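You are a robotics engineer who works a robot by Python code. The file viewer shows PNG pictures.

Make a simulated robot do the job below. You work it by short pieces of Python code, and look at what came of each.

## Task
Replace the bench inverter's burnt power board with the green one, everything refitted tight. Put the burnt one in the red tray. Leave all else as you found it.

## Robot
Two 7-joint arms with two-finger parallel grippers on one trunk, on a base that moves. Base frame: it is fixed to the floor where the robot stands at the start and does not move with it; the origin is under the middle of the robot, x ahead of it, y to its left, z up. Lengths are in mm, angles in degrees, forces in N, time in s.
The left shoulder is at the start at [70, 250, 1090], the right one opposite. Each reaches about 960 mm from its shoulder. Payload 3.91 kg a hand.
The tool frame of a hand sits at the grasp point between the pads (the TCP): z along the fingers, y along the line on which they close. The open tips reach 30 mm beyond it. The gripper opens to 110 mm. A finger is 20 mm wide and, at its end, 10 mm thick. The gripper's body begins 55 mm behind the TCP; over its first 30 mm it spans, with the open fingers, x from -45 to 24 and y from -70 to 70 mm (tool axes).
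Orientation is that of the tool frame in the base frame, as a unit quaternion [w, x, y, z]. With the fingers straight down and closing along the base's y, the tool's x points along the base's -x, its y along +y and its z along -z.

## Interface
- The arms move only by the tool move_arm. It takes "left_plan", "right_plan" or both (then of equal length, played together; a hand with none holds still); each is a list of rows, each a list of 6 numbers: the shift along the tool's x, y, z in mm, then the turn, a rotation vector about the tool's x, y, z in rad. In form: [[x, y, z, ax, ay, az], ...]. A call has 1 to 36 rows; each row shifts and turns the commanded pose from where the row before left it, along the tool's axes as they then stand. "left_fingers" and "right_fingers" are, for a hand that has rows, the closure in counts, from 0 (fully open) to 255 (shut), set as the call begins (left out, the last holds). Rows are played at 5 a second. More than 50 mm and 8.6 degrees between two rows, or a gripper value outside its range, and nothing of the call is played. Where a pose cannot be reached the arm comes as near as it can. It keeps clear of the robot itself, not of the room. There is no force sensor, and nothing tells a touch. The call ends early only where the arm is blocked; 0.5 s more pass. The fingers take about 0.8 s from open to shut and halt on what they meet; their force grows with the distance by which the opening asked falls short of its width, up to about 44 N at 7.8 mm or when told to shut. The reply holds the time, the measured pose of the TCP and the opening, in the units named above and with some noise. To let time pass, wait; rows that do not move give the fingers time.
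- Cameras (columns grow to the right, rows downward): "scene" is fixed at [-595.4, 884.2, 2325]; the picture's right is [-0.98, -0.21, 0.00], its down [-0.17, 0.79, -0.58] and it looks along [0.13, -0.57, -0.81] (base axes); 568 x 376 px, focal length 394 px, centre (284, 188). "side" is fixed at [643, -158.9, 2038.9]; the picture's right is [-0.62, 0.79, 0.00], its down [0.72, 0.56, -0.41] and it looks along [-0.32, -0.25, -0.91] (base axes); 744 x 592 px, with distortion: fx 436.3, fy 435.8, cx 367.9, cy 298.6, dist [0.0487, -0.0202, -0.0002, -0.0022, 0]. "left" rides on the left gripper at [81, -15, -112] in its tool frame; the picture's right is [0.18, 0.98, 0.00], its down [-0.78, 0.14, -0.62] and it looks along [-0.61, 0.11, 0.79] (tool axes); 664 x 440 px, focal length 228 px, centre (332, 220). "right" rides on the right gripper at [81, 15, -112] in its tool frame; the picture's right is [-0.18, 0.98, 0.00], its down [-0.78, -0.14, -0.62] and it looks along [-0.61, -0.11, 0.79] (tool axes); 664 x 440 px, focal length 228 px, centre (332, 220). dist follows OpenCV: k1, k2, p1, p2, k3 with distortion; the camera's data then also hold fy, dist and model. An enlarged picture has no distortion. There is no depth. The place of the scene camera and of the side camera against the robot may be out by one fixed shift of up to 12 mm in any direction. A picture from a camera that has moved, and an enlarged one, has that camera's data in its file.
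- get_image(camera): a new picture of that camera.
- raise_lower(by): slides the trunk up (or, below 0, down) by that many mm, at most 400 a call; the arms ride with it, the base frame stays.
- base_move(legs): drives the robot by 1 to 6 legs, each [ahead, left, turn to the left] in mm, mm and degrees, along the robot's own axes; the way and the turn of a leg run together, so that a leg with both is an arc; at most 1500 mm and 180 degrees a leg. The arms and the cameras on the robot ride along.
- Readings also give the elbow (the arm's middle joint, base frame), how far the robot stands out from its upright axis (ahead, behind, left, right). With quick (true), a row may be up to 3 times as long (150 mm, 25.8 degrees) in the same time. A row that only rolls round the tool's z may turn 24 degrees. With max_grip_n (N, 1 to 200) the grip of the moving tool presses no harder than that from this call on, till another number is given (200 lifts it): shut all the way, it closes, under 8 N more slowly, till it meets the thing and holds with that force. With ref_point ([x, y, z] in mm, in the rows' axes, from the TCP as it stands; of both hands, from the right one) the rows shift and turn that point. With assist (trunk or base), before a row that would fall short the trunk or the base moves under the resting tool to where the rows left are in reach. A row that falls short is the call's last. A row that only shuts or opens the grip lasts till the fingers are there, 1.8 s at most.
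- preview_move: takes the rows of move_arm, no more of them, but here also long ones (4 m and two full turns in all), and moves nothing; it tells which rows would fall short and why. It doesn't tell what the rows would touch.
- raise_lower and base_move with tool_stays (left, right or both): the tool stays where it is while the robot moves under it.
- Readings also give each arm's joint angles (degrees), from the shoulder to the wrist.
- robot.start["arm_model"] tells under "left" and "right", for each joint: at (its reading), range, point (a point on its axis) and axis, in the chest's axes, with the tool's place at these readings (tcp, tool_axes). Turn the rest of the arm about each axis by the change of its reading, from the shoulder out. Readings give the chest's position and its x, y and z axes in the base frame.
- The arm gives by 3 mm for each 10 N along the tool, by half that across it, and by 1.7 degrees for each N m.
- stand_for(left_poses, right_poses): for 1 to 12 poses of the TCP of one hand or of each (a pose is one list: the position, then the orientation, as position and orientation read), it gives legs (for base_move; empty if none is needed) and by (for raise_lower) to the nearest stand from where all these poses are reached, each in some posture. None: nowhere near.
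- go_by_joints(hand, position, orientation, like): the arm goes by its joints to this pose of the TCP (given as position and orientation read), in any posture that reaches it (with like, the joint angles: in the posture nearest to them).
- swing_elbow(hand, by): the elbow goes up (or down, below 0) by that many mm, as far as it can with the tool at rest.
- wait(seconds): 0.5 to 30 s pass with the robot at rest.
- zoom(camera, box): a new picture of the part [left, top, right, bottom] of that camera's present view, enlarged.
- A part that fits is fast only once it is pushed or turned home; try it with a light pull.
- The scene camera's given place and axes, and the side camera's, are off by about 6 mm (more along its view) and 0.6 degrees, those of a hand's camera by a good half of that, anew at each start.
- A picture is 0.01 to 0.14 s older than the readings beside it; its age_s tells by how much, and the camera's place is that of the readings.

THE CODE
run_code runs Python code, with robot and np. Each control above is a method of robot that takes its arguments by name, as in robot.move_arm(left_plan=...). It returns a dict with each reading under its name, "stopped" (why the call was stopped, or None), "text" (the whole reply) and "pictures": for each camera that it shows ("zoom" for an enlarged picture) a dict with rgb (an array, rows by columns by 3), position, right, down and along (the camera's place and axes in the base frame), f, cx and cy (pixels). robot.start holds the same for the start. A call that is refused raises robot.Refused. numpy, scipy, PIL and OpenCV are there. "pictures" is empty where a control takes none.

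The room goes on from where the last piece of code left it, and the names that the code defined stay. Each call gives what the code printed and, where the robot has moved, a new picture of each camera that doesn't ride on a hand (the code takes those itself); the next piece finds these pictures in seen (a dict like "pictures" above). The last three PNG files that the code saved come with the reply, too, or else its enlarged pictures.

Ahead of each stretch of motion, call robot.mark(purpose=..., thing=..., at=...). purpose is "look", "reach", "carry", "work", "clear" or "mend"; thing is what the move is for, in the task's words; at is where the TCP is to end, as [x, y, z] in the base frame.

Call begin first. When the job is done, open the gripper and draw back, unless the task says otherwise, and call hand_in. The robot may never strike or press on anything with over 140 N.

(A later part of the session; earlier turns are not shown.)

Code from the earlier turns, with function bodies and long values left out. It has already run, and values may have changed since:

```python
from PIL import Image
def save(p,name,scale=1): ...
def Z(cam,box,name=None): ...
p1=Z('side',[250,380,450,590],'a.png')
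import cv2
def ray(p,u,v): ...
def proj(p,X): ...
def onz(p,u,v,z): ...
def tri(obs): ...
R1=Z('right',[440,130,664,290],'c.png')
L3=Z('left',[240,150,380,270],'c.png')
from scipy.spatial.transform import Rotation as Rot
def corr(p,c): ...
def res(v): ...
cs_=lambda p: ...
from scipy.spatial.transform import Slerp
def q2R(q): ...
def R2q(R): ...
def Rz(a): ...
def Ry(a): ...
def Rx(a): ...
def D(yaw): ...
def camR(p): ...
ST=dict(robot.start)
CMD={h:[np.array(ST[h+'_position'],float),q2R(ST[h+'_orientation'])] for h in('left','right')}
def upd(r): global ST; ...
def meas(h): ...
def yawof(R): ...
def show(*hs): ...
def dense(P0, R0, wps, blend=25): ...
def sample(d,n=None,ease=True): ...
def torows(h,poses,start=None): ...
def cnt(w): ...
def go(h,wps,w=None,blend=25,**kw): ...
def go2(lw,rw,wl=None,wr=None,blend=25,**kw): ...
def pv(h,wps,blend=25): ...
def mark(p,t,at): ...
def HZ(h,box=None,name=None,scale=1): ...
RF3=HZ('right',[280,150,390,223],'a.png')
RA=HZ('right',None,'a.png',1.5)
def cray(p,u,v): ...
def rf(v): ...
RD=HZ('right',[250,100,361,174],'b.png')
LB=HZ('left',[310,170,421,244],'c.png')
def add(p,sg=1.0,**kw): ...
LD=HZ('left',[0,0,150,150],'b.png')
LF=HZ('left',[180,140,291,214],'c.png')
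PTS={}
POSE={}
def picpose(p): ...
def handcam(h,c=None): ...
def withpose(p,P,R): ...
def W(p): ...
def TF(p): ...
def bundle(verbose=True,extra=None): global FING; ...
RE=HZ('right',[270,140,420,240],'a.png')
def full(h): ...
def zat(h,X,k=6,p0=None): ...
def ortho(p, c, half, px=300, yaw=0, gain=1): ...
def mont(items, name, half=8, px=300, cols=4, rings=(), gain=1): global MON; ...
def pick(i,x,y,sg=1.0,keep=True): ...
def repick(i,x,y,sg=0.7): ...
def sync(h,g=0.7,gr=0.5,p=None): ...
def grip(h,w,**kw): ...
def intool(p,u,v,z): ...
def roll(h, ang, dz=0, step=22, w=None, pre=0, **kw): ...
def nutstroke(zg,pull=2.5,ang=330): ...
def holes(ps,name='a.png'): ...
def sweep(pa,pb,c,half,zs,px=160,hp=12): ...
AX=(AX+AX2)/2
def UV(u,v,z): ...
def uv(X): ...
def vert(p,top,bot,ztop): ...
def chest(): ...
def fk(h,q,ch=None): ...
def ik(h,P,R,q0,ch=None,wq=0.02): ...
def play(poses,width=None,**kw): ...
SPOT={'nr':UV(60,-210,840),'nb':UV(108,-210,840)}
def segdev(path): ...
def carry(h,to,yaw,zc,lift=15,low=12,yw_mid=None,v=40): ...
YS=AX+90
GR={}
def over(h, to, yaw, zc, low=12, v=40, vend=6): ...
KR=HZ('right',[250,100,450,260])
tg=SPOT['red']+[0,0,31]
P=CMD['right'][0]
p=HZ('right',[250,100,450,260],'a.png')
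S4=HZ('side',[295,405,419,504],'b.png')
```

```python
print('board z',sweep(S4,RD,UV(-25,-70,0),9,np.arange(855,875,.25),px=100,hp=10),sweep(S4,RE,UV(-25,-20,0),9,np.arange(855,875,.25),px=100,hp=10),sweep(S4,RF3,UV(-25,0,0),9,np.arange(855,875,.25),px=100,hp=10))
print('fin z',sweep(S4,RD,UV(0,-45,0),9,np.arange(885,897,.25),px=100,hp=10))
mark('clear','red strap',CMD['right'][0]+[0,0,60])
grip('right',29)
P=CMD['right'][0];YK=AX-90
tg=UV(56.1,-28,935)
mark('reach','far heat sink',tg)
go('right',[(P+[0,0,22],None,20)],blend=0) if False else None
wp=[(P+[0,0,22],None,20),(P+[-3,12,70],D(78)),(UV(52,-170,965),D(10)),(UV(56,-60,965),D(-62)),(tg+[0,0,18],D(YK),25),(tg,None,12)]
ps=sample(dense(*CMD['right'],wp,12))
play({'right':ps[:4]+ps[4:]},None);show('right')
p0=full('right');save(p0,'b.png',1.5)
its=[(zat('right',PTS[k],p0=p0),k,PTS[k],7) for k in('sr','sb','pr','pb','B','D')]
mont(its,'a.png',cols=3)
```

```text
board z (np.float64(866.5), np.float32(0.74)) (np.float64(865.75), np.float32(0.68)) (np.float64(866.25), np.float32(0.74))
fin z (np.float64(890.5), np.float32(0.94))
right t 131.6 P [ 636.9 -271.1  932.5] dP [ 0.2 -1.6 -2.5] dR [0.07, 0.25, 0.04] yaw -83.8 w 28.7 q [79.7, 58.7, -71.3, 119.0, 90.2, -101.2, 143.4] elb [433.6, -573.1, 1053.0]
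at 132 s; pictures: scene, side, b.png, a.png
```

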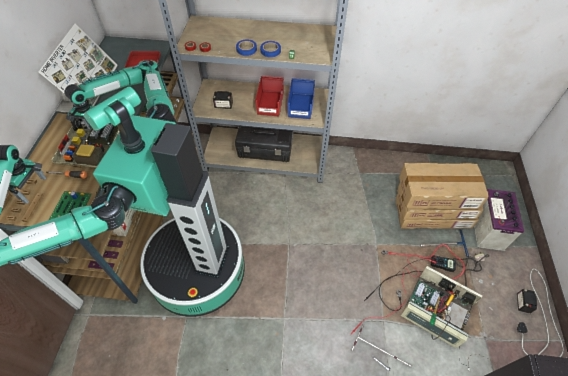

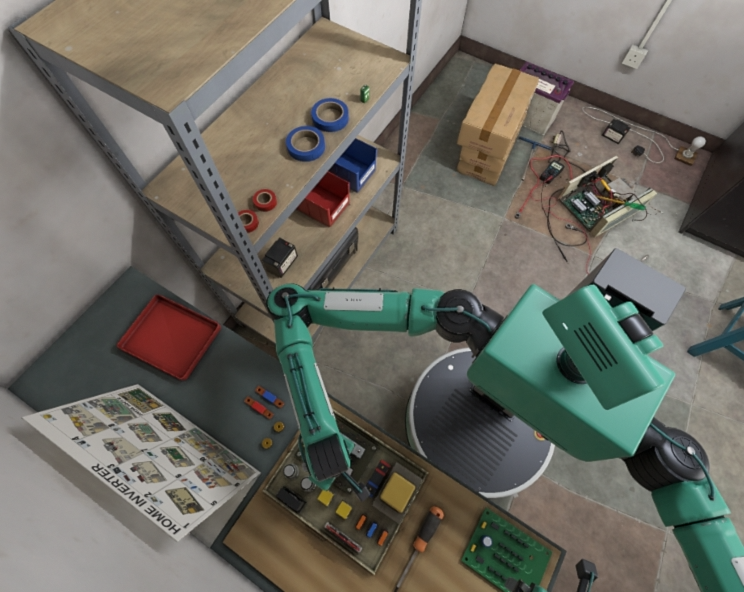

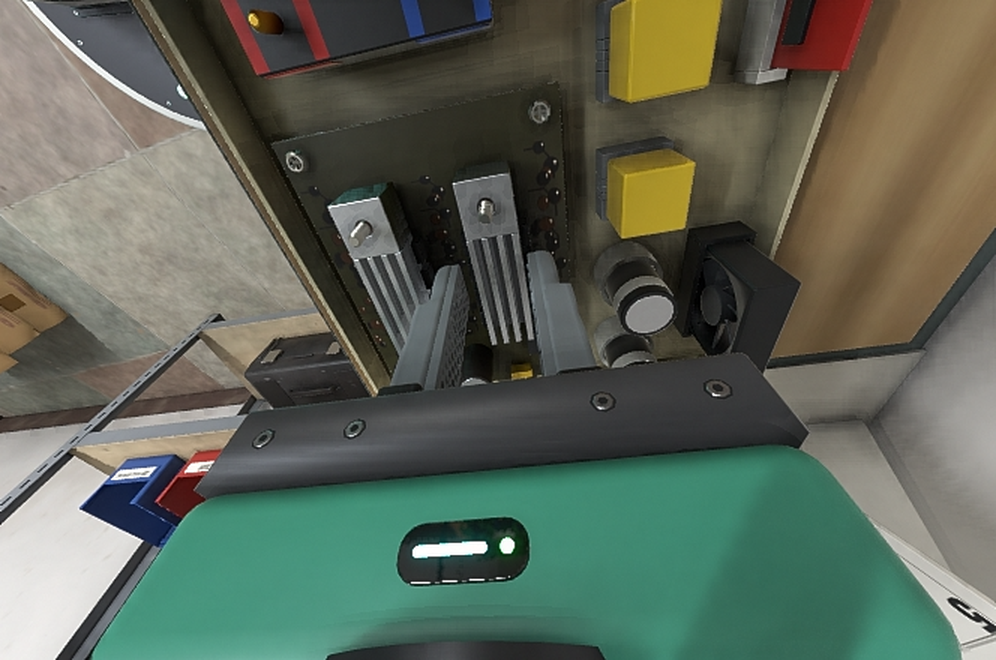

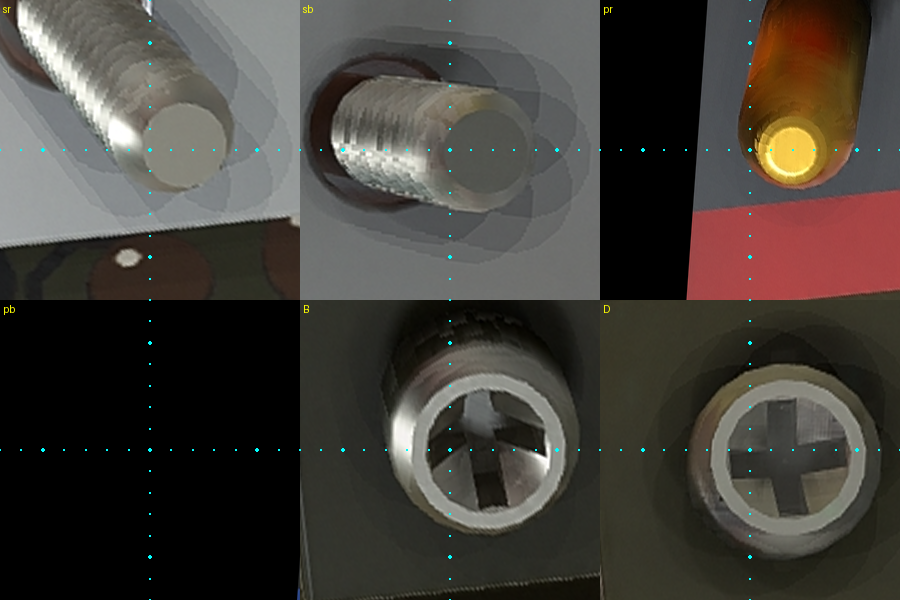

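```python
for i,xy in {0:(186,146),1:(487,151),2:(791,150),4:(489,451),5:(788,456)}.items(): pick(i,*xy,sg=0.7)
print(picpose(p0)[0],p0['meas'][0],p0['age_s'])
bundle();O=PTS['nr'].copy()
for k in('sr','sb','nr','nb','pr','pb','B','D'): print(k,PTS.get(k),uv(PTS[k]))
print(POSE[('right',p0['t'])][0])
sync('right',1,0.6)
tg=UV(56.1,-28,909.5)
mark('reach','far heat sink',tg)
go('right',[(tg+[0,0,17],None,8),(tg,D(YK),10)],w=36,blend=0)
grip('right',0);show('right')
KS=HZ('right',[240,80,440,260],'a.png');GR['s2']=picpose(KS);print(GR['s2'][0]-tg)
```

```text
[ 636.3 -271.4  933.4] [ 636.9 -271.1  932.5] 0.037
side [-6.1 -5.4  1.1] [-0.24, -0.12, 0.44]
scene [-0.9  0.8  4.2] [-0.28, 0.07, 0.36]
left [-1.3  3.   3.1] [-0.03, 0.23, 0.03]
right [-4.3 -0.2  5.6] [0.21, -0.39, -0.05]
fing [9.6 0.7] rms 0.51 finger res [-2.3  0.3 -1.6 -0.6 -2.2  0.8 -3.3  0.8 -1.3  1.   0.1  1.6 -1.2 -6.3 -0.9  0.8 -0.6  0.1 -0.2 -2.2 -0.9  2.6 -0.8 -0.7  1.3 -1.5]
bad [('left', 0.0, 'pr', [-1.0, 2.8]), ('right', 5.0, 'A', [-0.4, 3.4])]
pose dev max 1.44 0.09
sr [ 577.8 -247.8  905.2] [ -0.    0.  905.2]
sb [ 633.7 -241.9  905.2] [ 56.1  -0.1 905.2]
nr [ 577.9 -247.8  907.9] [  0.    0.  907.9]
nb [ 633.8 -241.9  907.7] [ 56.2  -0.1 907.7]
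pr [ 570.3 -177.8  902.9] [ -0.   70.4 902.9]
pb [ 626.3 -172.   903. ] [ 56.2  70.2 903. ]
B [ 546.9 -222.8  870.5] [-28.1  28.2 870.5]
D [ 658.8 -211.   870.5] [ 84.3  28.  870.5]
[ 636.4 -269.9  933.7]
right t 133.6 P [ 636.3 -269.3  910.4] dP [-0.4  0.4  0.9] dR [0.16, 0.01, 0.04] yaw -83.8 w 23.1 q [77.0, 59.1, -72.7, 119.3, 87.2, -98.3, 142.9] elb [428.5, -573.3, 1049.3]
[-0.1 -0.3  1.1]
at 134 s; pictures: scene, side, a.png
```

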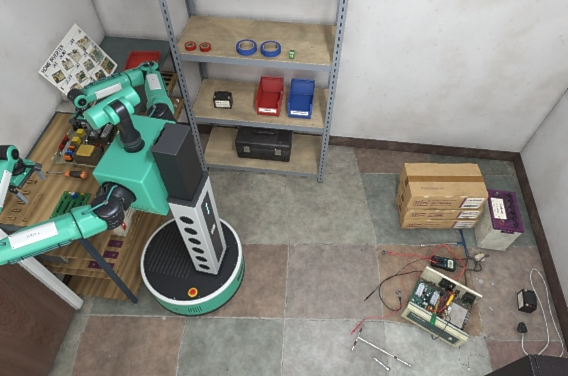

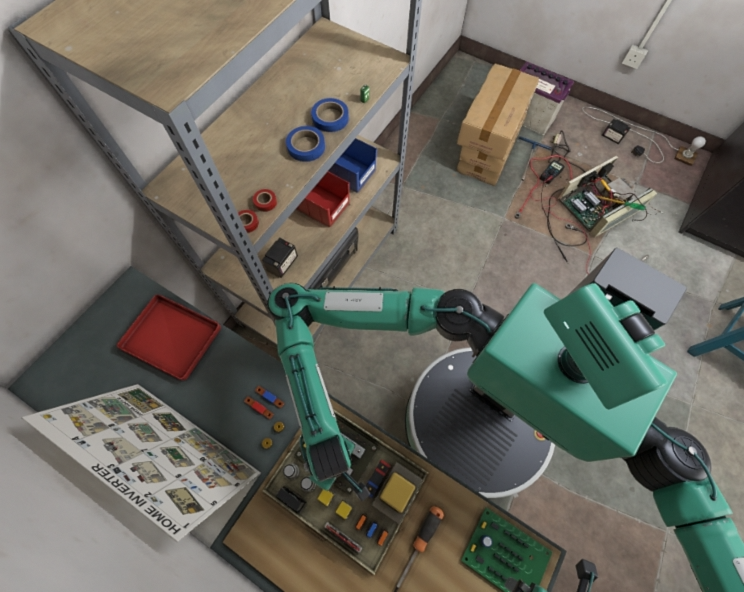

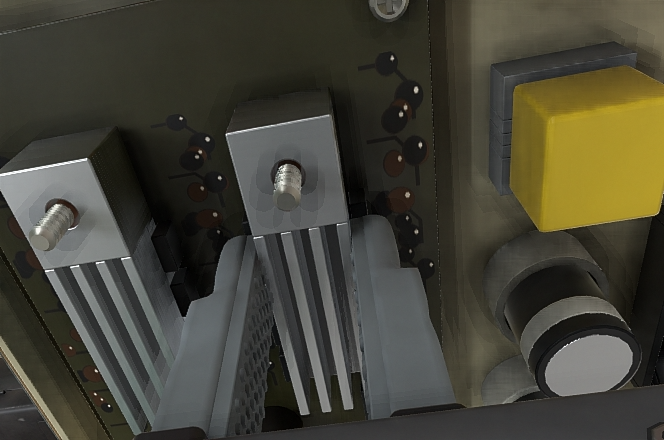

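```python
P=CMD['right'][0]
mark('carry','far heat sink',P+[0,0,47])
go('right',[(P+[0,0,47],None,10)]);show('right')
KS2=HZ('right',[240,80,440,260],'a.png')
d=np.abs(KS2['rgb'][130:230,240:330].astype(float)-KS['rgb'][130:230,240:330]).mean();print(d)
if 21<ST['right_gripper_width']<25:
    SPOT['s2']=UV(125,-285,840);tg=SPOT['s2']+[0,0,43.5]
    mark('carry','far heat sink',tg)
    go('right',over('right',tg,YK,975),blend=12);show('right')
    p=HZ('right',[240,80,440,260],'b.png');print(picpose(p)[0]);SPOT['s2']=np.r_[picpose(p)[0][:2],840];KS3=p
```

```text
right t 135.3 P [ 638.  -269.3  957. ] dP [1.3 0.4 0.5] dR [0.15, 0.17, 0.04] yaw -83.8 w 23.1 q [81.1, 58.2, -69.7, 118.5, 91.9, -103.1, 143.5] elb [435.6, -572.2, 1064.5]
14.002481481481482
right t 138.1 P [ 732.9 -518.5  884.9] dP [ 0.3 -0.7  1.4] dR [0.02, -0.32, 0.04] yaw -83.8 w 23.1 q [76.8, 68.9, -73.7, 86.7, 84.9, -93.2, 100.8] elb [367.2, -607.1, 1055.0]
[ 732.8 -518.2  885.1]
at 138 s; pictures: scene, side, a.png, b.png
```

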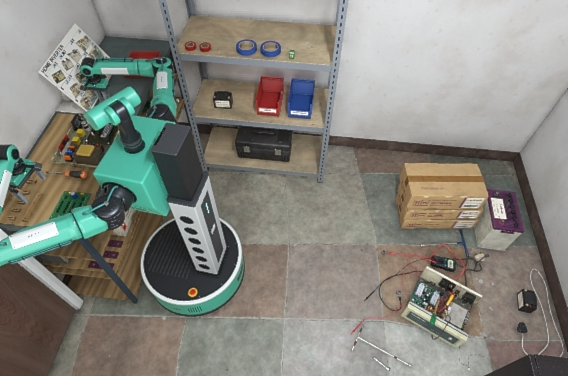

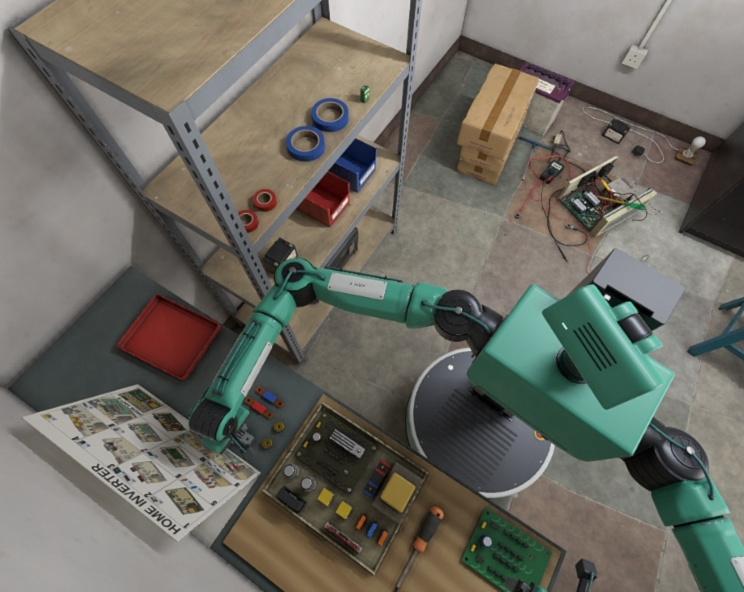

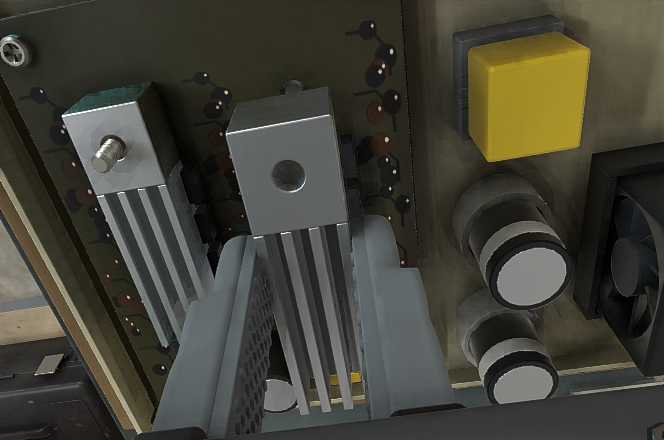

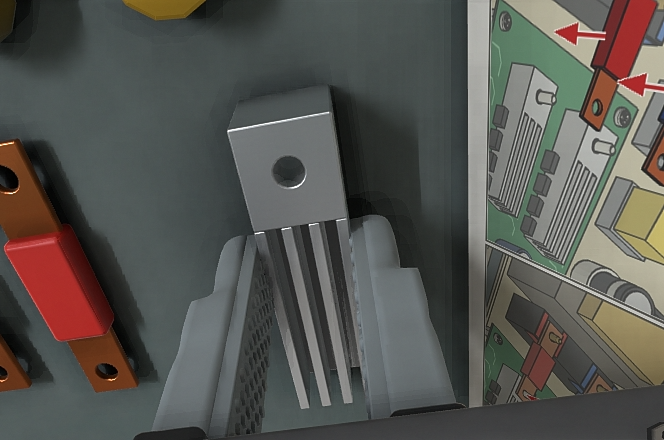

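```python
mark('clear','far heat sink',CMD['right'][0]+[0,0,60])
grip('right',35)
tg=UV(0,-28,909.5)
mark('reach','near heat sink',tg)
go('right',over('right',tg+[0.3,0.5,0.7],YK,962,low=22,vend=9),blend=12);show('right')
p=HZ('right',[240,80,440,260],'a.png');print(picpose(p)[0]-tg)
HZ('side',[200,370,324,469],'b.png');
```

```text
right t 142.6 P [ 579.5 -274.5  910.7] dP [-1.7  0.6  0.5] dR [0.02, -0.32, 0.04] yaw -83.8 w 35.2 q [76.3, 64.5, -72.2, 129.0, 88.5, -97.7, 147.3] elb [396.6, -595.0, 1050.0]
[-1.3  1.4  1.5]
at 143 s; pictures: scene, side, a.png, b.png
```

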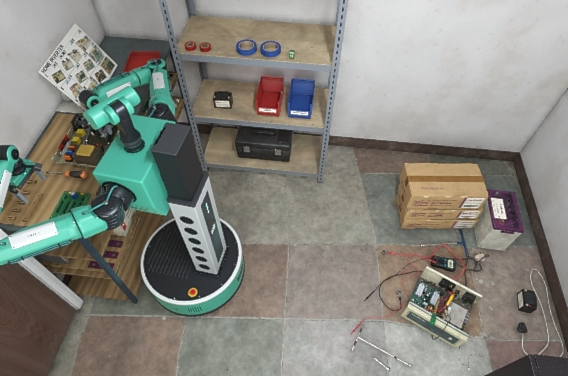

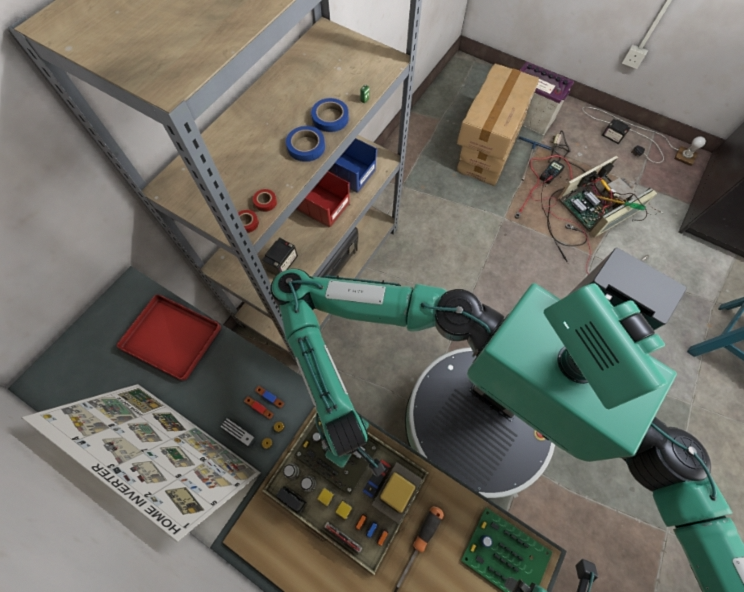

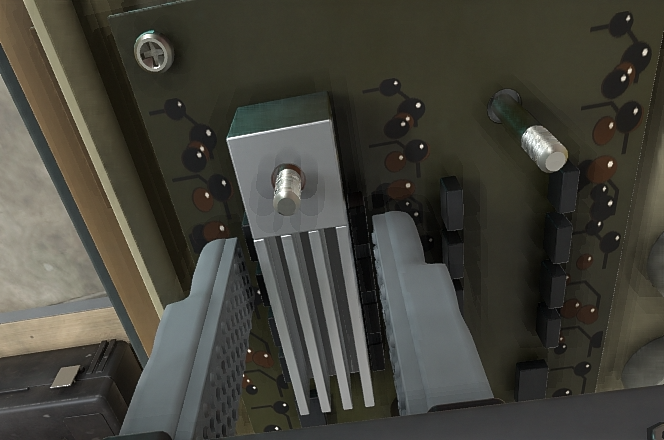

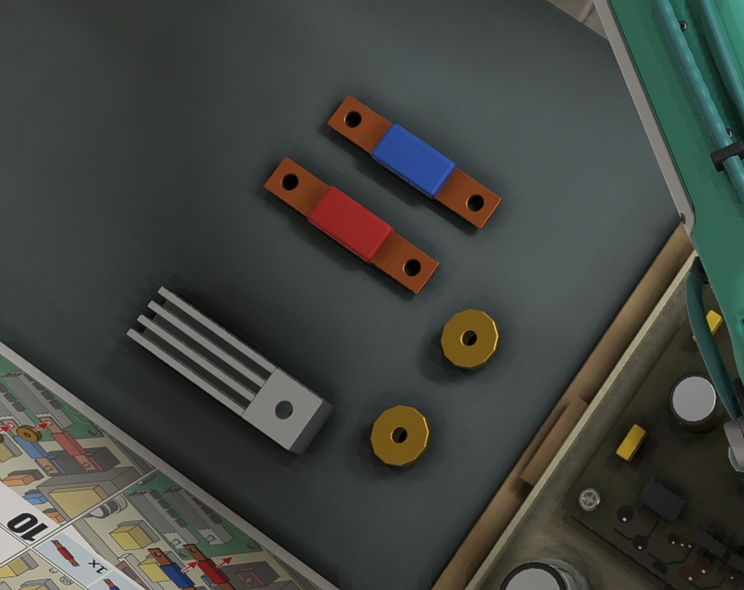

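```python
grip('right',0)
KT=HZ('right',[240,80,440,260]);GR['s1']=picpose(KT);print(GR['s1'][0],ST['right_gripper_width'])
P=CMD['right'][0]
SPOT['s1']=UV(79,-290,840);tg=SPOT['s1']+[0,0,44]
mark('carry','near heat sink',tg)
go('right',[(P+[0,0,46],None,10)]+over('right',tg,YK,975,low=25,vend=10)[1:],blend=6);show('right')
p=HZ('right',[240,80,440,260],'a.png');print(picpose(p)[0]);SPOT['s1']=np.r_[picpose(p)[0][:2],840];KT3=p
S5=HZ('side',[290,400,414,499],'b.png')
```

```text
[ 579.3 -273.9  911. ] 23.0
right t 147.2 P [ 687.9 -526.   883.2] dP [ 0.5  1.7 -0.8] dR [0.17, -0.15, 0.04] yaw -83.8 w 23.0 q [73.3, 75.3, -71.4, 94.3, 86.0, -92.4, 102.1] elb [325.3, -624.9, 1060.6]
[ 687.8 -526.1  883.7]
at 147 s; pictures: scene, side, a.png, b.png
```

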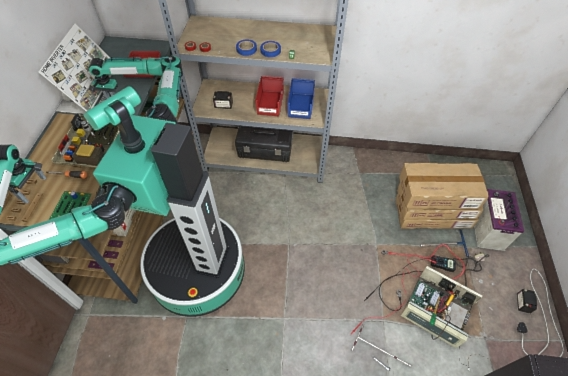

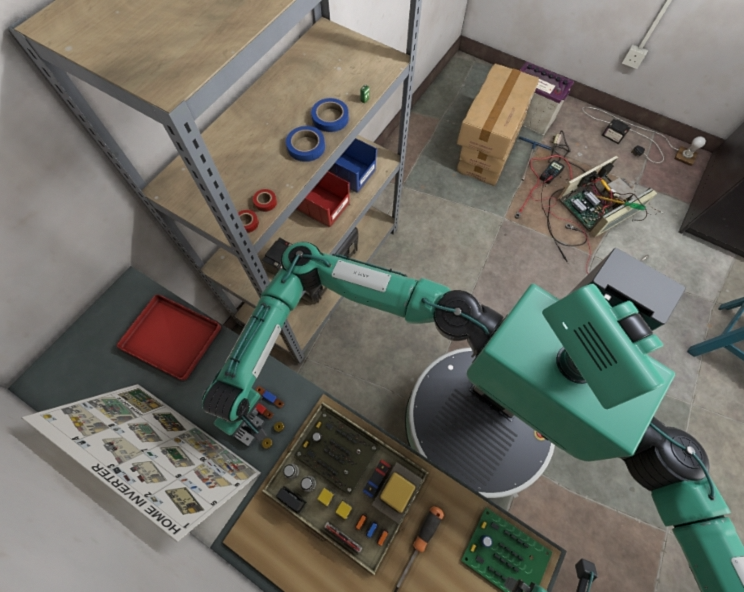

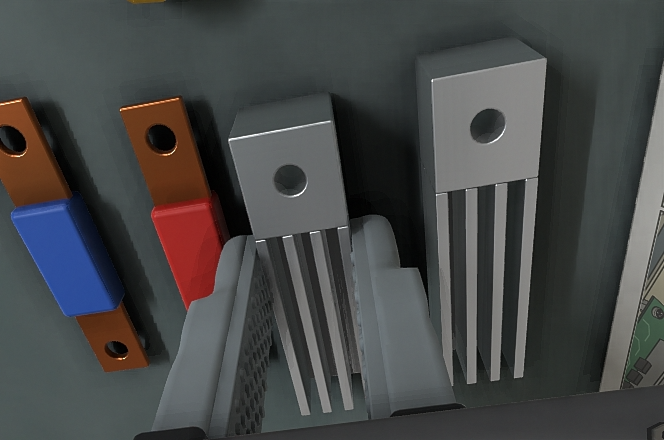

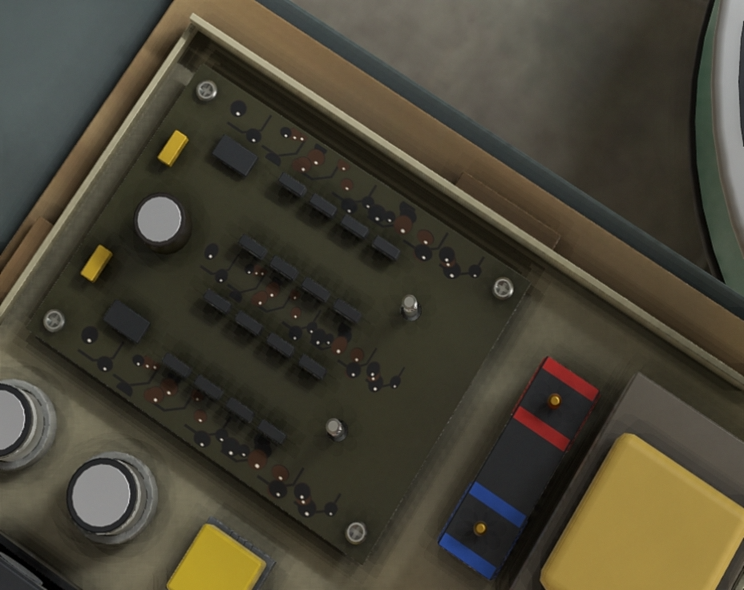

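```python
SD1=HZ('side',[356,493,480,592])
SD2=HZ('scene',[40,150,134,212],'b.png')
c=UV(105,233,863)
def orect(p,c,hw,hh,s,yaw,gain=1):
    j,i=np.meshgrid(np.arange(int(2*hw*s))+.5,np.arange(int(2*hh*s))+.5)
    L=np.stack([j/s-hw,hh-i/s,0*i],-1)@Rz(yaw).T+np.array(c,float)
    uv_=(proj(W(p),L.reshape(-1,3)).reshape(*i.shape,2)-.5).astype(np.float32)
    im=np.clip(cv2.remap(p['rgb'],uv_[...,0],uv_[...,1],cv2.INTER_CUBIC)*float(gain),0,255).astype(np.uint8)
    for a in range(0,int(2*hw)+1,10): im[:8 if a%50 else 16,min(int(a*s),im.shape[1]-1)]=(0,255,255)
    im[int(hh*s),::6]=(0,255,255)
    return im
Image.fromarray(np.vstack([orect(p,c,115,25,6,AX,1.2) for p in(SD1,L3,LF,RA,SD2)])).save('a.png')
```

```text
at 147 s; pictures: b.png, a.png
```

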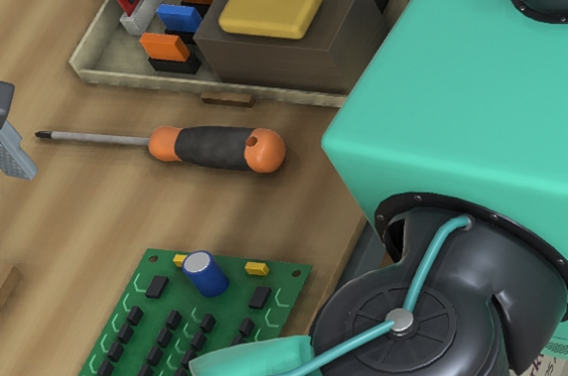

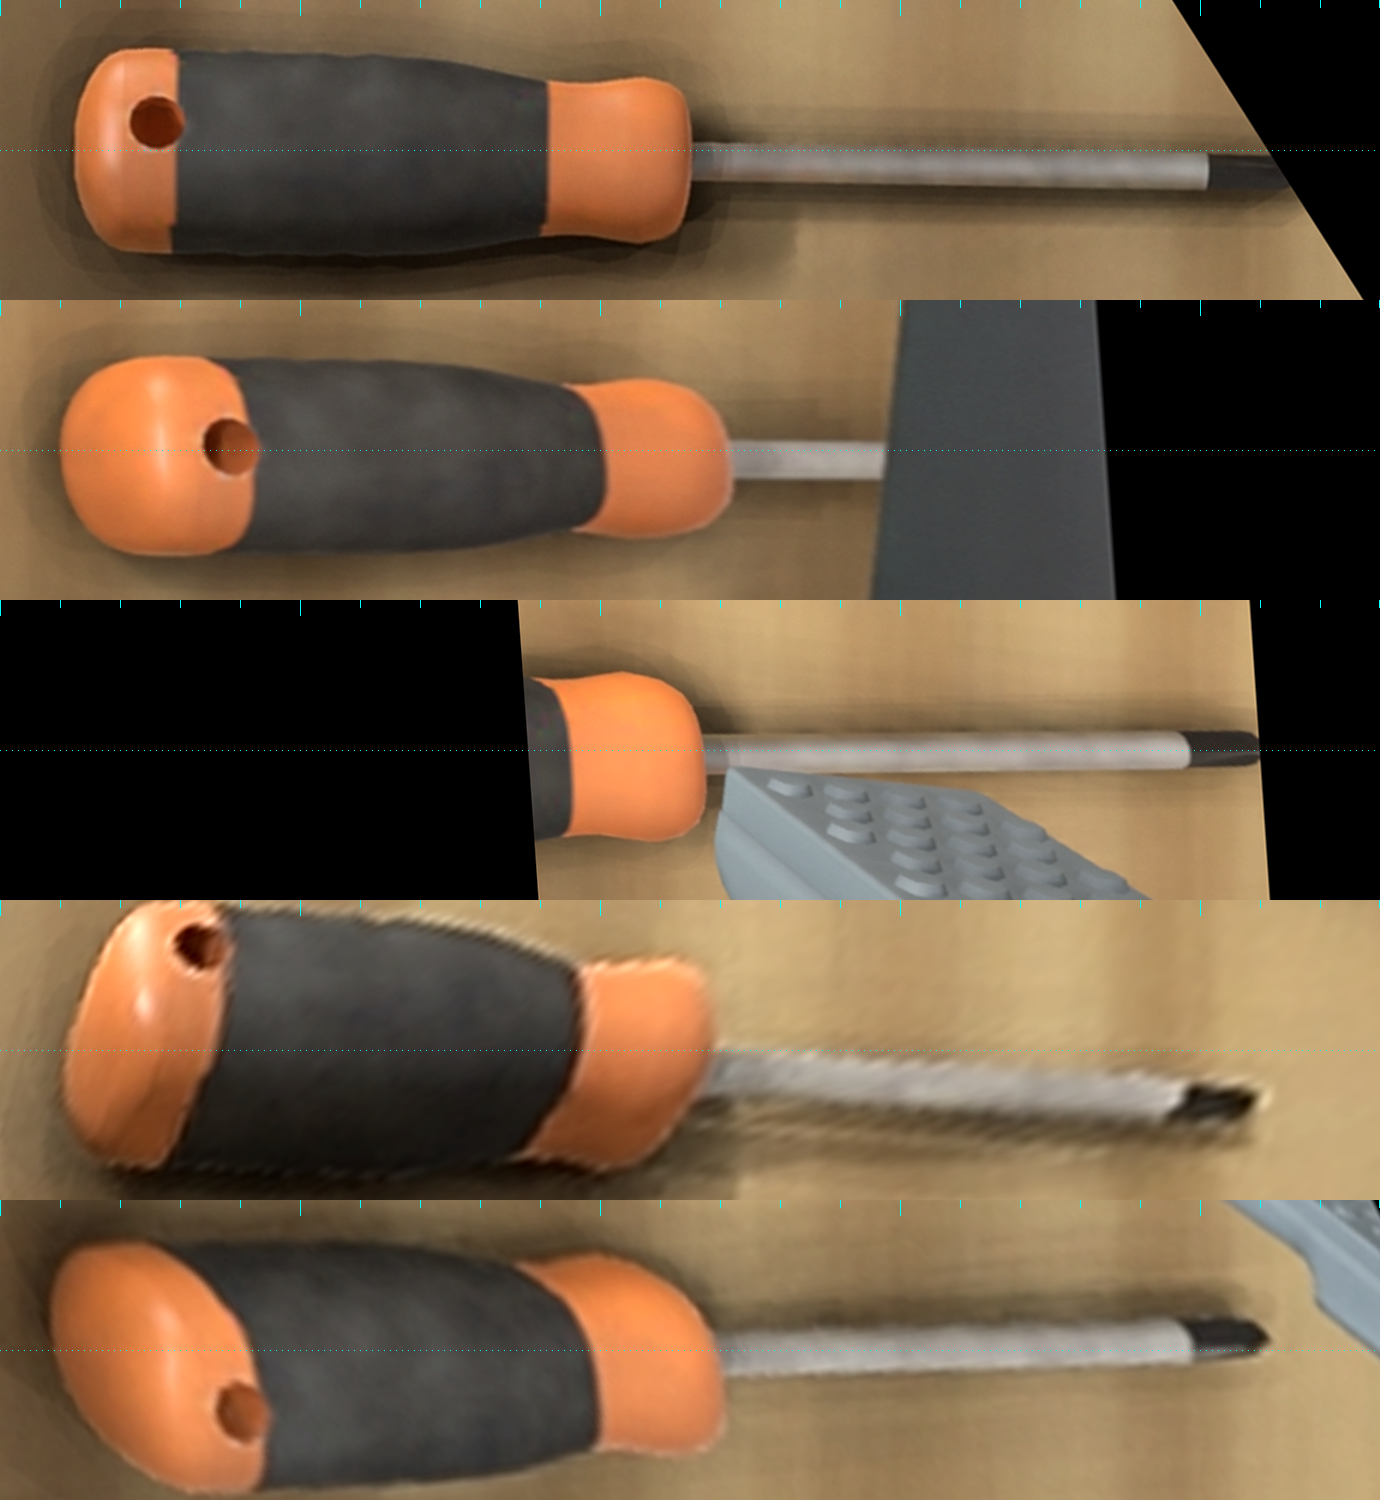

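```python
print('core',[uv(x) if x.size==3 and x[0]>100 else x for x in tri([(W(LD),373,96),(W(R1),661,113),(W(p1),576,280)])])
print('core2',[uv(x) if x.size==3 and x[0]>100 else x for x in tri([(W(LD),121,72),(W(R1),497,150),(W(p1),503,236)])])
def Rhand(yaw,tilt): return D(yaw)@Ry(tilt)
for tilt in(40,-40): print(tilt,Rhand(-50,tilt).T.round(2).tolist())
qr=np.array(ST['right_joint angles']);ql=np.array(ST['left_joint angles'])
for PH,yw,tl in(([620,20,1010],-50,40),([640,0,1010],-45,40),([640,20,1020],-40,45)):
    Rr=Rhand(yw,tl)
    if Rr[2,0]<0: Rr=Rhand(yw,-tl)
    PH=np.array(PH,float);a=ik('right',PH,Rr,[85,30,-72,110,90,-80,130])
    zl=-Rr[:,0]
    for sg in(1,-1):
        xl=sg*Rr[:,1];Rl=np.stack([xl,np.cross(zl,xl),zl],1)
        PL=PH+Rr@[50,0,22]
        b=ik('left',PL,Rl,[95,48,-78,121,100,-70,0]);c_=ik('left',PL-zl*90,Rl,b[0])
        print(PH,yw,'R',a[0],round(a[1]),'xl',xl.round(2).tolist(),'L',b[0],round(b[1]),c_[0],round(c_[1]))
```

```text
core [array([-27.2, 162.4, 909.8]), array([1.2, 0.5, 1.5])]
core2 [array([-25.9,  92.8, 910.6]), array([0.7, 0.2, 0.5])]
40 [[-0.49, 0.59, 0.64], [0.77, 0.64, 0.0], [-0.41, 0.49, -0.77]]
-40 [[-0.49, 0.59, -0.64], [0.77, 0.64, 0.0], [0.41, -0.49, -0.77]]
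[ 620.   20. 1010.] -50 R [ 79.   25.8 -65.7 101.2 116.5 -87.3 127.5] 0 xl [0.77, 0.64, 0.0] L [ 95.8  47.4 -83.8 140.   62.9 -59.  -37.2] 0 [107.1  58.1 -80.2 144.   82.3 -58.5 -44.4] 8
[ 620.   20. 1010.] -50 R [ 79.   25.8 -65.7 101.2 116.5 -87.3 127.5] 0 xl [-0.77, -0.64, -0.0] L [ 70.4  40.7 -56.7 140.   61.3 -77.3 132.4] 0 [ 79.4  50.3 -49.6 144.   79.4 -77.3 132.4] 8
[ 640.    0. 1010.] -45 R [ 78.9  25.8 -65.   96.5 118.4 -92.7 119.8] 0 xl [0.71, 0.71, 0.0] L [ 97.3  41.3 -85.7 137.2  58.3 -63.  -29. ] 0 [104.9  50.5 -78.5 144.   73.4 -65.1 -31.9] 0
[ 640.    0. 1010.] -45 R [ 78.9  25.8 -65.   96.5 118.4 -92.7 119.8] 0 xl [-0.71, -0.71, -0.0] L [ 67.6  32.7 -54.8 137.2  54.5 -85.5 135.6] 0 [ 74.   38.3 -45.2 144.   69.5 -90.4 139.5] 0
[ 640.   20. 1020.] -40 R [ 77.9  21.7 -63.2  91.9 121.9 -95.3 116.2] 0 xl [0.64, 0.77, 0.0] L [101.3  41.1 -84.6 136.4  66.2 -68.8 -27.3] 0 [109.2  48.3 -76.5 141.4  81.6 -72.1 -29.6] 0
[ 640.   20. 1020.] -40 R [ 77.9  21.7 -63.2  91.9 121.9 -95.3 116.2] 0 xl [-0.64, -0.77, -0.0] L [ 77.7  35.1 -60.  136.4  61.7 -87.5 143.4] 0 [ 85.2  39.6 -50.7 141.5  77.  -92.4 146.6] 0
at 147 s; pictures: none, as the robot has not moved
```

```python
mark('clear','near heat sink',CMD['right'][0]+[0,0,60])
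grip('right',33)
P=CMD['right'][0]
SDP=UV(85,232.3,885.5);YD=AX-0.35
mark('reach','screwdriver',SDP+[0,0,35])
go('right',[(P+[0,0,28],None,20),(P+[-3,15,85],D(-78)),(UV(82,-120,1000),D(-55))],blend=12) if False else None
wp=[(P+[0,0,28],None,20),(P+[-3,15,85],D(-80)),(UV(82,-120,1005),D(-55)),(UV(85,150,1005),D(-6)),(SDP+[0,-5,85],D(YD)),(SDP+[0,0,35],None,20)]
ps=sample(dense(*CMD['right'],wp,15));print(len(ps))
play({'right':ps});show('right')
p0=full('right');save(p0,'b.png',1.5)
pz=HZ('right',[260,60,400,270],'a.png')
Image.fromarray(np.vstack([orect(p,UV(105,233,863),115,25,5,AX,1.2) for p in(SD1,pz)])).save('c.png')
```

```text
20
right t 152.8 P [638.5  -6.9 922.4] dP [0.9 0.9 1.9] dR [-0.11, -0.12, -0.16] yaw 5.6 w 33.2 q [89.6, 22.3, -85.7, 108.4, 90.6, -94.1, 80.5] elb [588.4, -374.6, 1090.1]
at 153 s; pictures: scene, side, b.png, a.png, c.png
```

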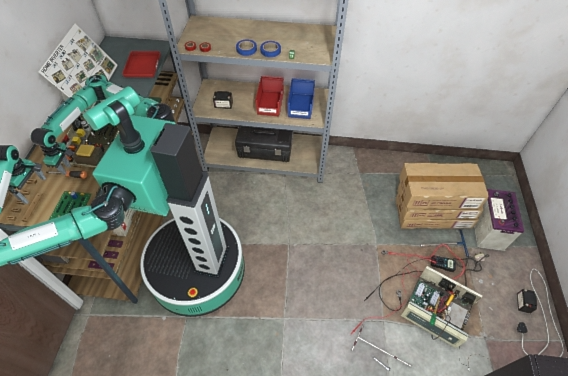

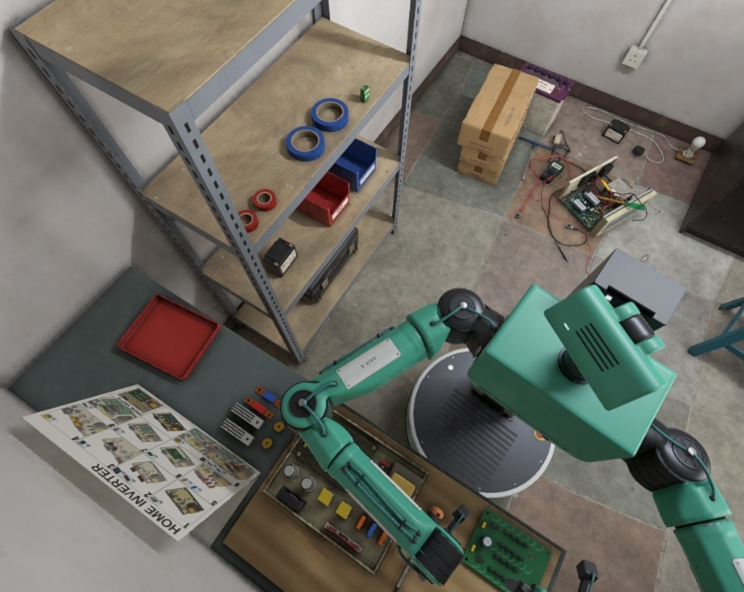

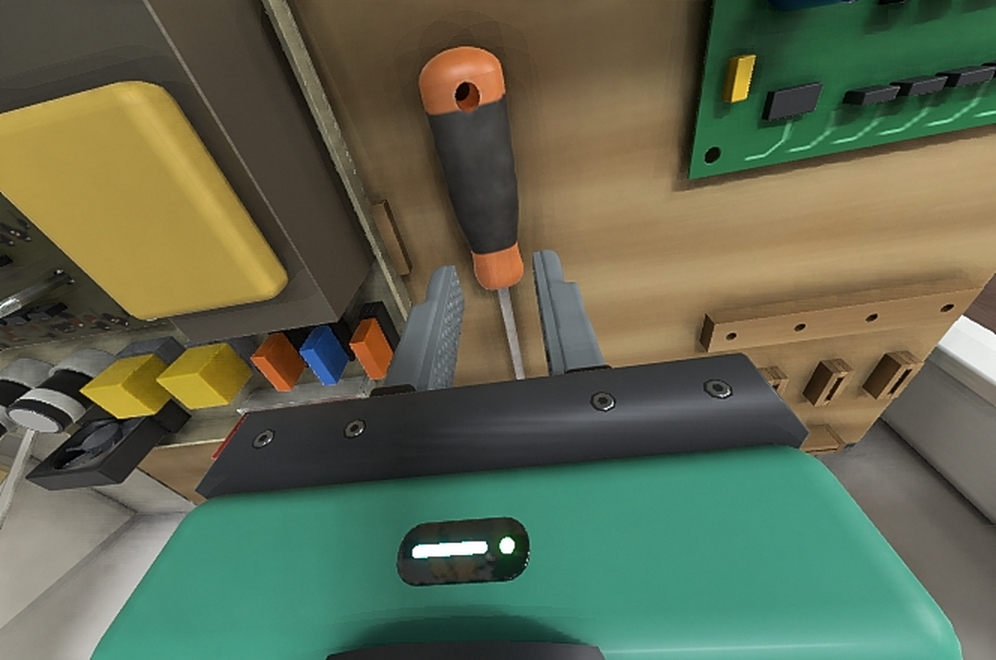

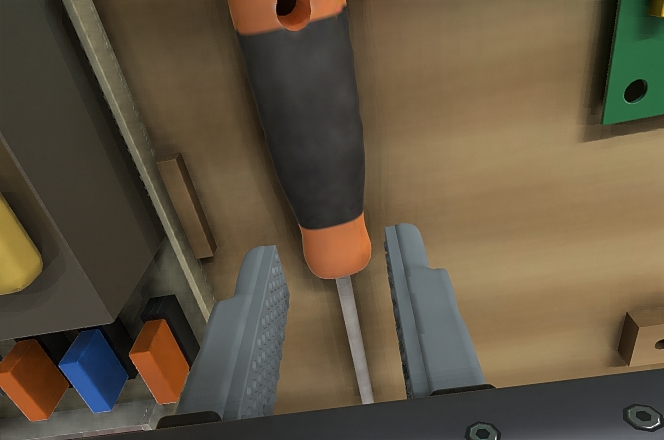

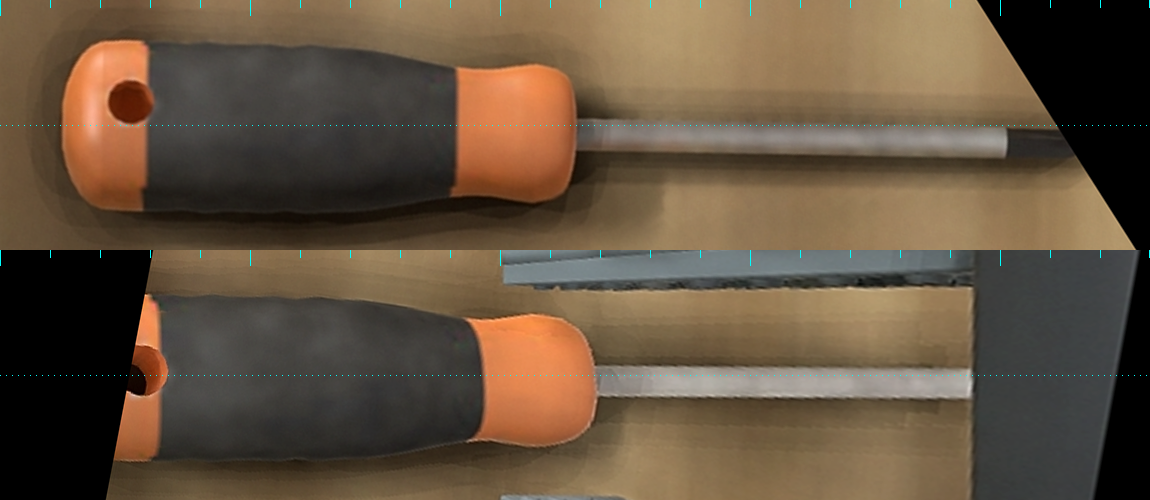

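```python
RK=HZ('right',[455,165,655,298],'a.png')
for nm,a,b in(('k1',(731,335),(171,199)),('k2',(800,327),(317,207)),('k3',(872,317),(462,215))):
    X,e=tri([(W(p0),a[0]/1.5,a[1]/1.5),(W(LB),*b)]);print(nm,X,uv(X),e);PTS[nm]=X
PTS['k4']=onz(W(p0),947/1.5,308/1.5,PTS['k3'][2]);print(PTS['k4'],uv(PTS['k4']))
its=[(zat('right',PTS[k],p0=p0),k,PTS[k],7) for k in('k1','k2','k3','k4','gC','hole')]+[(LB,k,PTS[k],7) for k in('k1','k2','k3')]
mont(its,'b.png',cols=5,px=240)
sync('right',1,0.6)
SDP=UV(85,231.8,885.5)
mark('reach','screwdriver',SDP)
go('right',[(SDP+[0,0,20],D(YD),9),(SDP,D(YD),12)],w=41,blend=0)
grip('right',0);show('right')
DG=HZ('right',[230,20,430,270],'c.png');SDP_meas=picpose(DG);print(SDP_meas[0],uv(SDP_meas[0]))
```

```text
k1 [709.  136.  860.7] [171.3 367.6 860.7] [0.1 0.1]
k2 [704.5 175.4 861.5] [171.1 407.2 861.5] [0.2 0.2]
k3 [700.2 215.2 861.3] [171.  447.3 861.3] [0.1 0.1]
[696.9 255.3 861.3] [172.  487.5 861.3]
right t 154.9 P [636.3  -8.8 884.1] dP [-1.4 -0.5 -1.4] dR [0.22, 0.13, 0.41] yaw 6.2 w 26.5 q [86.2, 22.9, -87.7, 108.6, 86.9, -91.5, 79.6] elb [584.3, -374.9, 1064.3]
[636.6  -8.4 884.6] [ 83.9 231.7 884.6]
at 155 s; pictures: scene, side, a.png, b.png, c.png
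```

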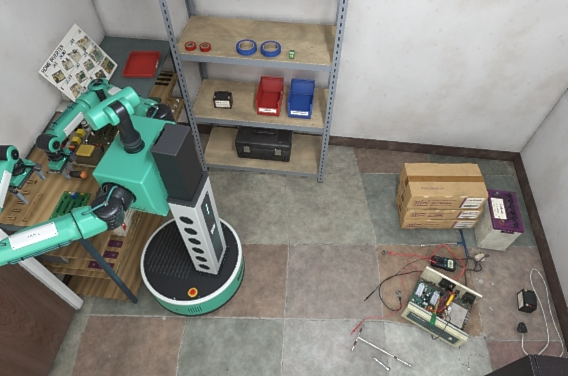

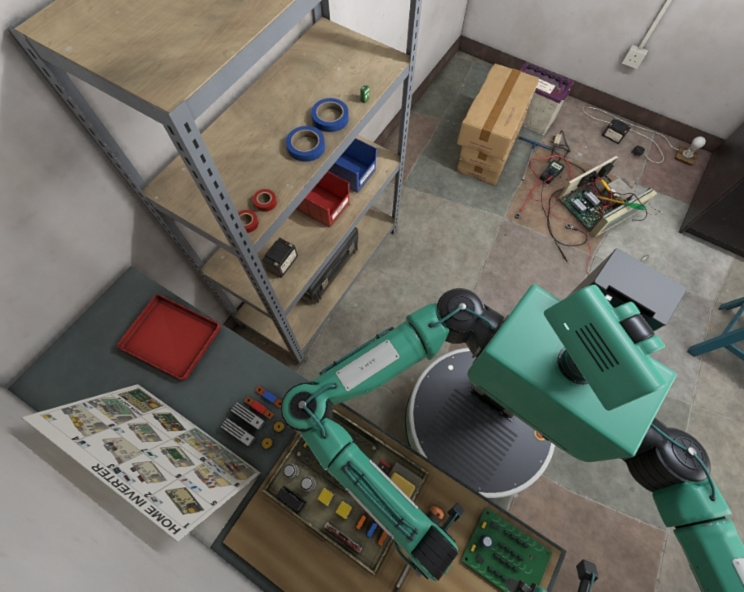

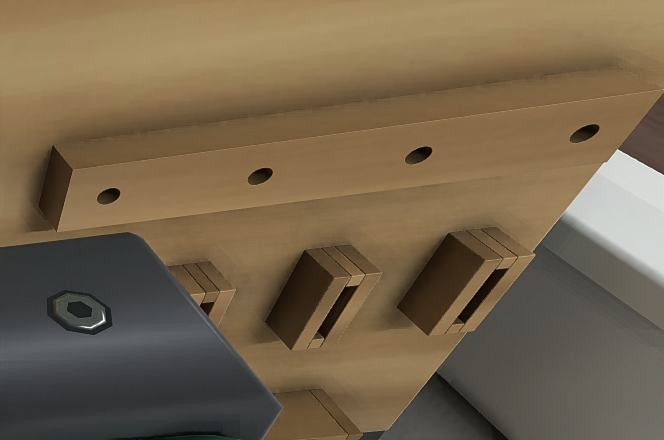

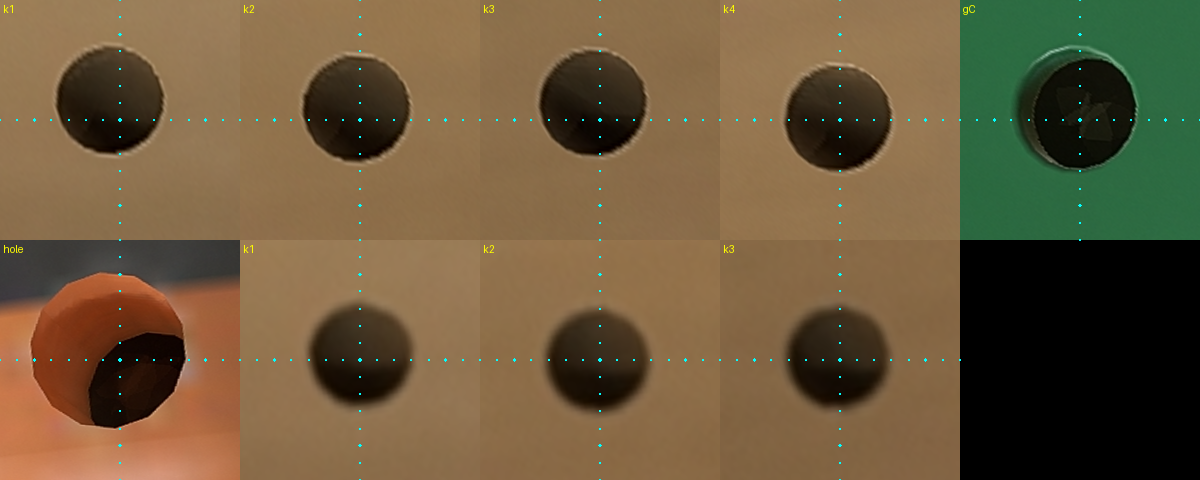

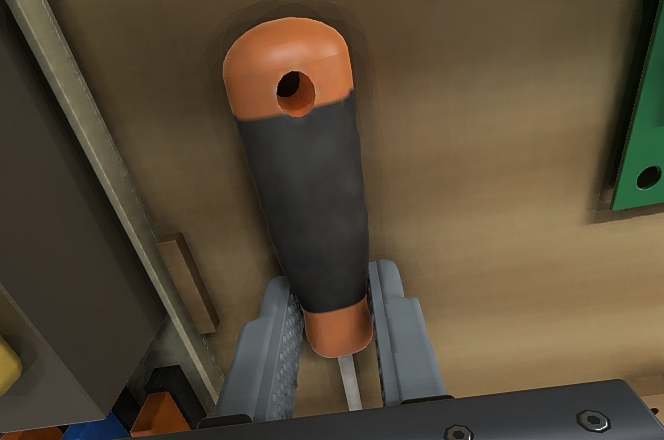

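```python
for i,xy in {0:(110,99),1:(356,107),2:(594,102),3:(839,118),4:(1076,108),5:(108,351),6:(361,355),7:(597,361),8:(838,357)}.items(): pick(i,*xy,sg=1.0)
PH=np.array([660,-60,1045.]);Rr=Rhand(-45,40)
def leftfor(PH,Rr,a0,ad,back):
    zl=Rr@ad;zl/=np.linalg.norm(zl);xl=Rr[:,1]-zl*(Rr[:,1]@zl);xl/=np.linalg.norm(xl)
    return PH+Rr@a0-zl*back,np.stack([xl,np.cross(zl,xl),zl],1)
A0=np.array([49.5,0,18.4]);AD=np.array([-1,0,0.056])
PL,Rl=leftfor(PH,Rr,A0,AD,85);print(PL,Rl.T.round(2).tolist())
P=CMD['right'][0];sync('left',0.7)
rw=[(P+[0,0,25],None,12),(P+[0,0,70],None,30),(P+[8,-15,125],Rhand(-14,14)),(PH,Rr)]
Pl=CMD['left'][0]
lw=[(Pl*0.65+PL*0.35+[0,25,25],Slerp([0,1],Rot.from_matrix([CMD['left'][1],Rl]))(0.6).as_matrix()),(PL,Rl)]
pv('right',rw,12);pv('left',lw,12)
mark('carry','screwdriver',PH)
go2(lw,rw,wl=50,blend=12);show()
HR=HZ('right',[230,20,430,270],'a.png');HL=HZ('left',[230,60,430,260],'b.png');HZ('side',[340,440,520,592],'c.png');
```

```text
[ 581.    19.  1120.9] [[0.71, 0.71, -0.0], [0.48, -0.48, 0.73], [0.52, -0.52, -0.68]]
every row is in reach
every row is in reach
left t 160.0 P [ 580.2   18.7 1121.1] dP [-0.8 -0.3  0.2] dR [-0.04, -0.05, 0.25] yaw -134.7 w 49.8 q [103.3, 34.9, -71.3, 133.1, 76.6, -75.5, -30.9] elb [537.2, 472.1, 1173.4]
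right t 160.0 P [ 660.1  -61.3 1043.5] dP [ 0.1 -1.3 -1.5] dR [0.31, -0.04, 0.47] yaw -44.3 w 26.5 q [88.4, 33.9, -72.5, 95.1, 128.2, -92.8, 112.1] elb [552.5, -447.4, 1085.0]
at 160 s; pictures: scene, side, a.png, b.png, c.png
```

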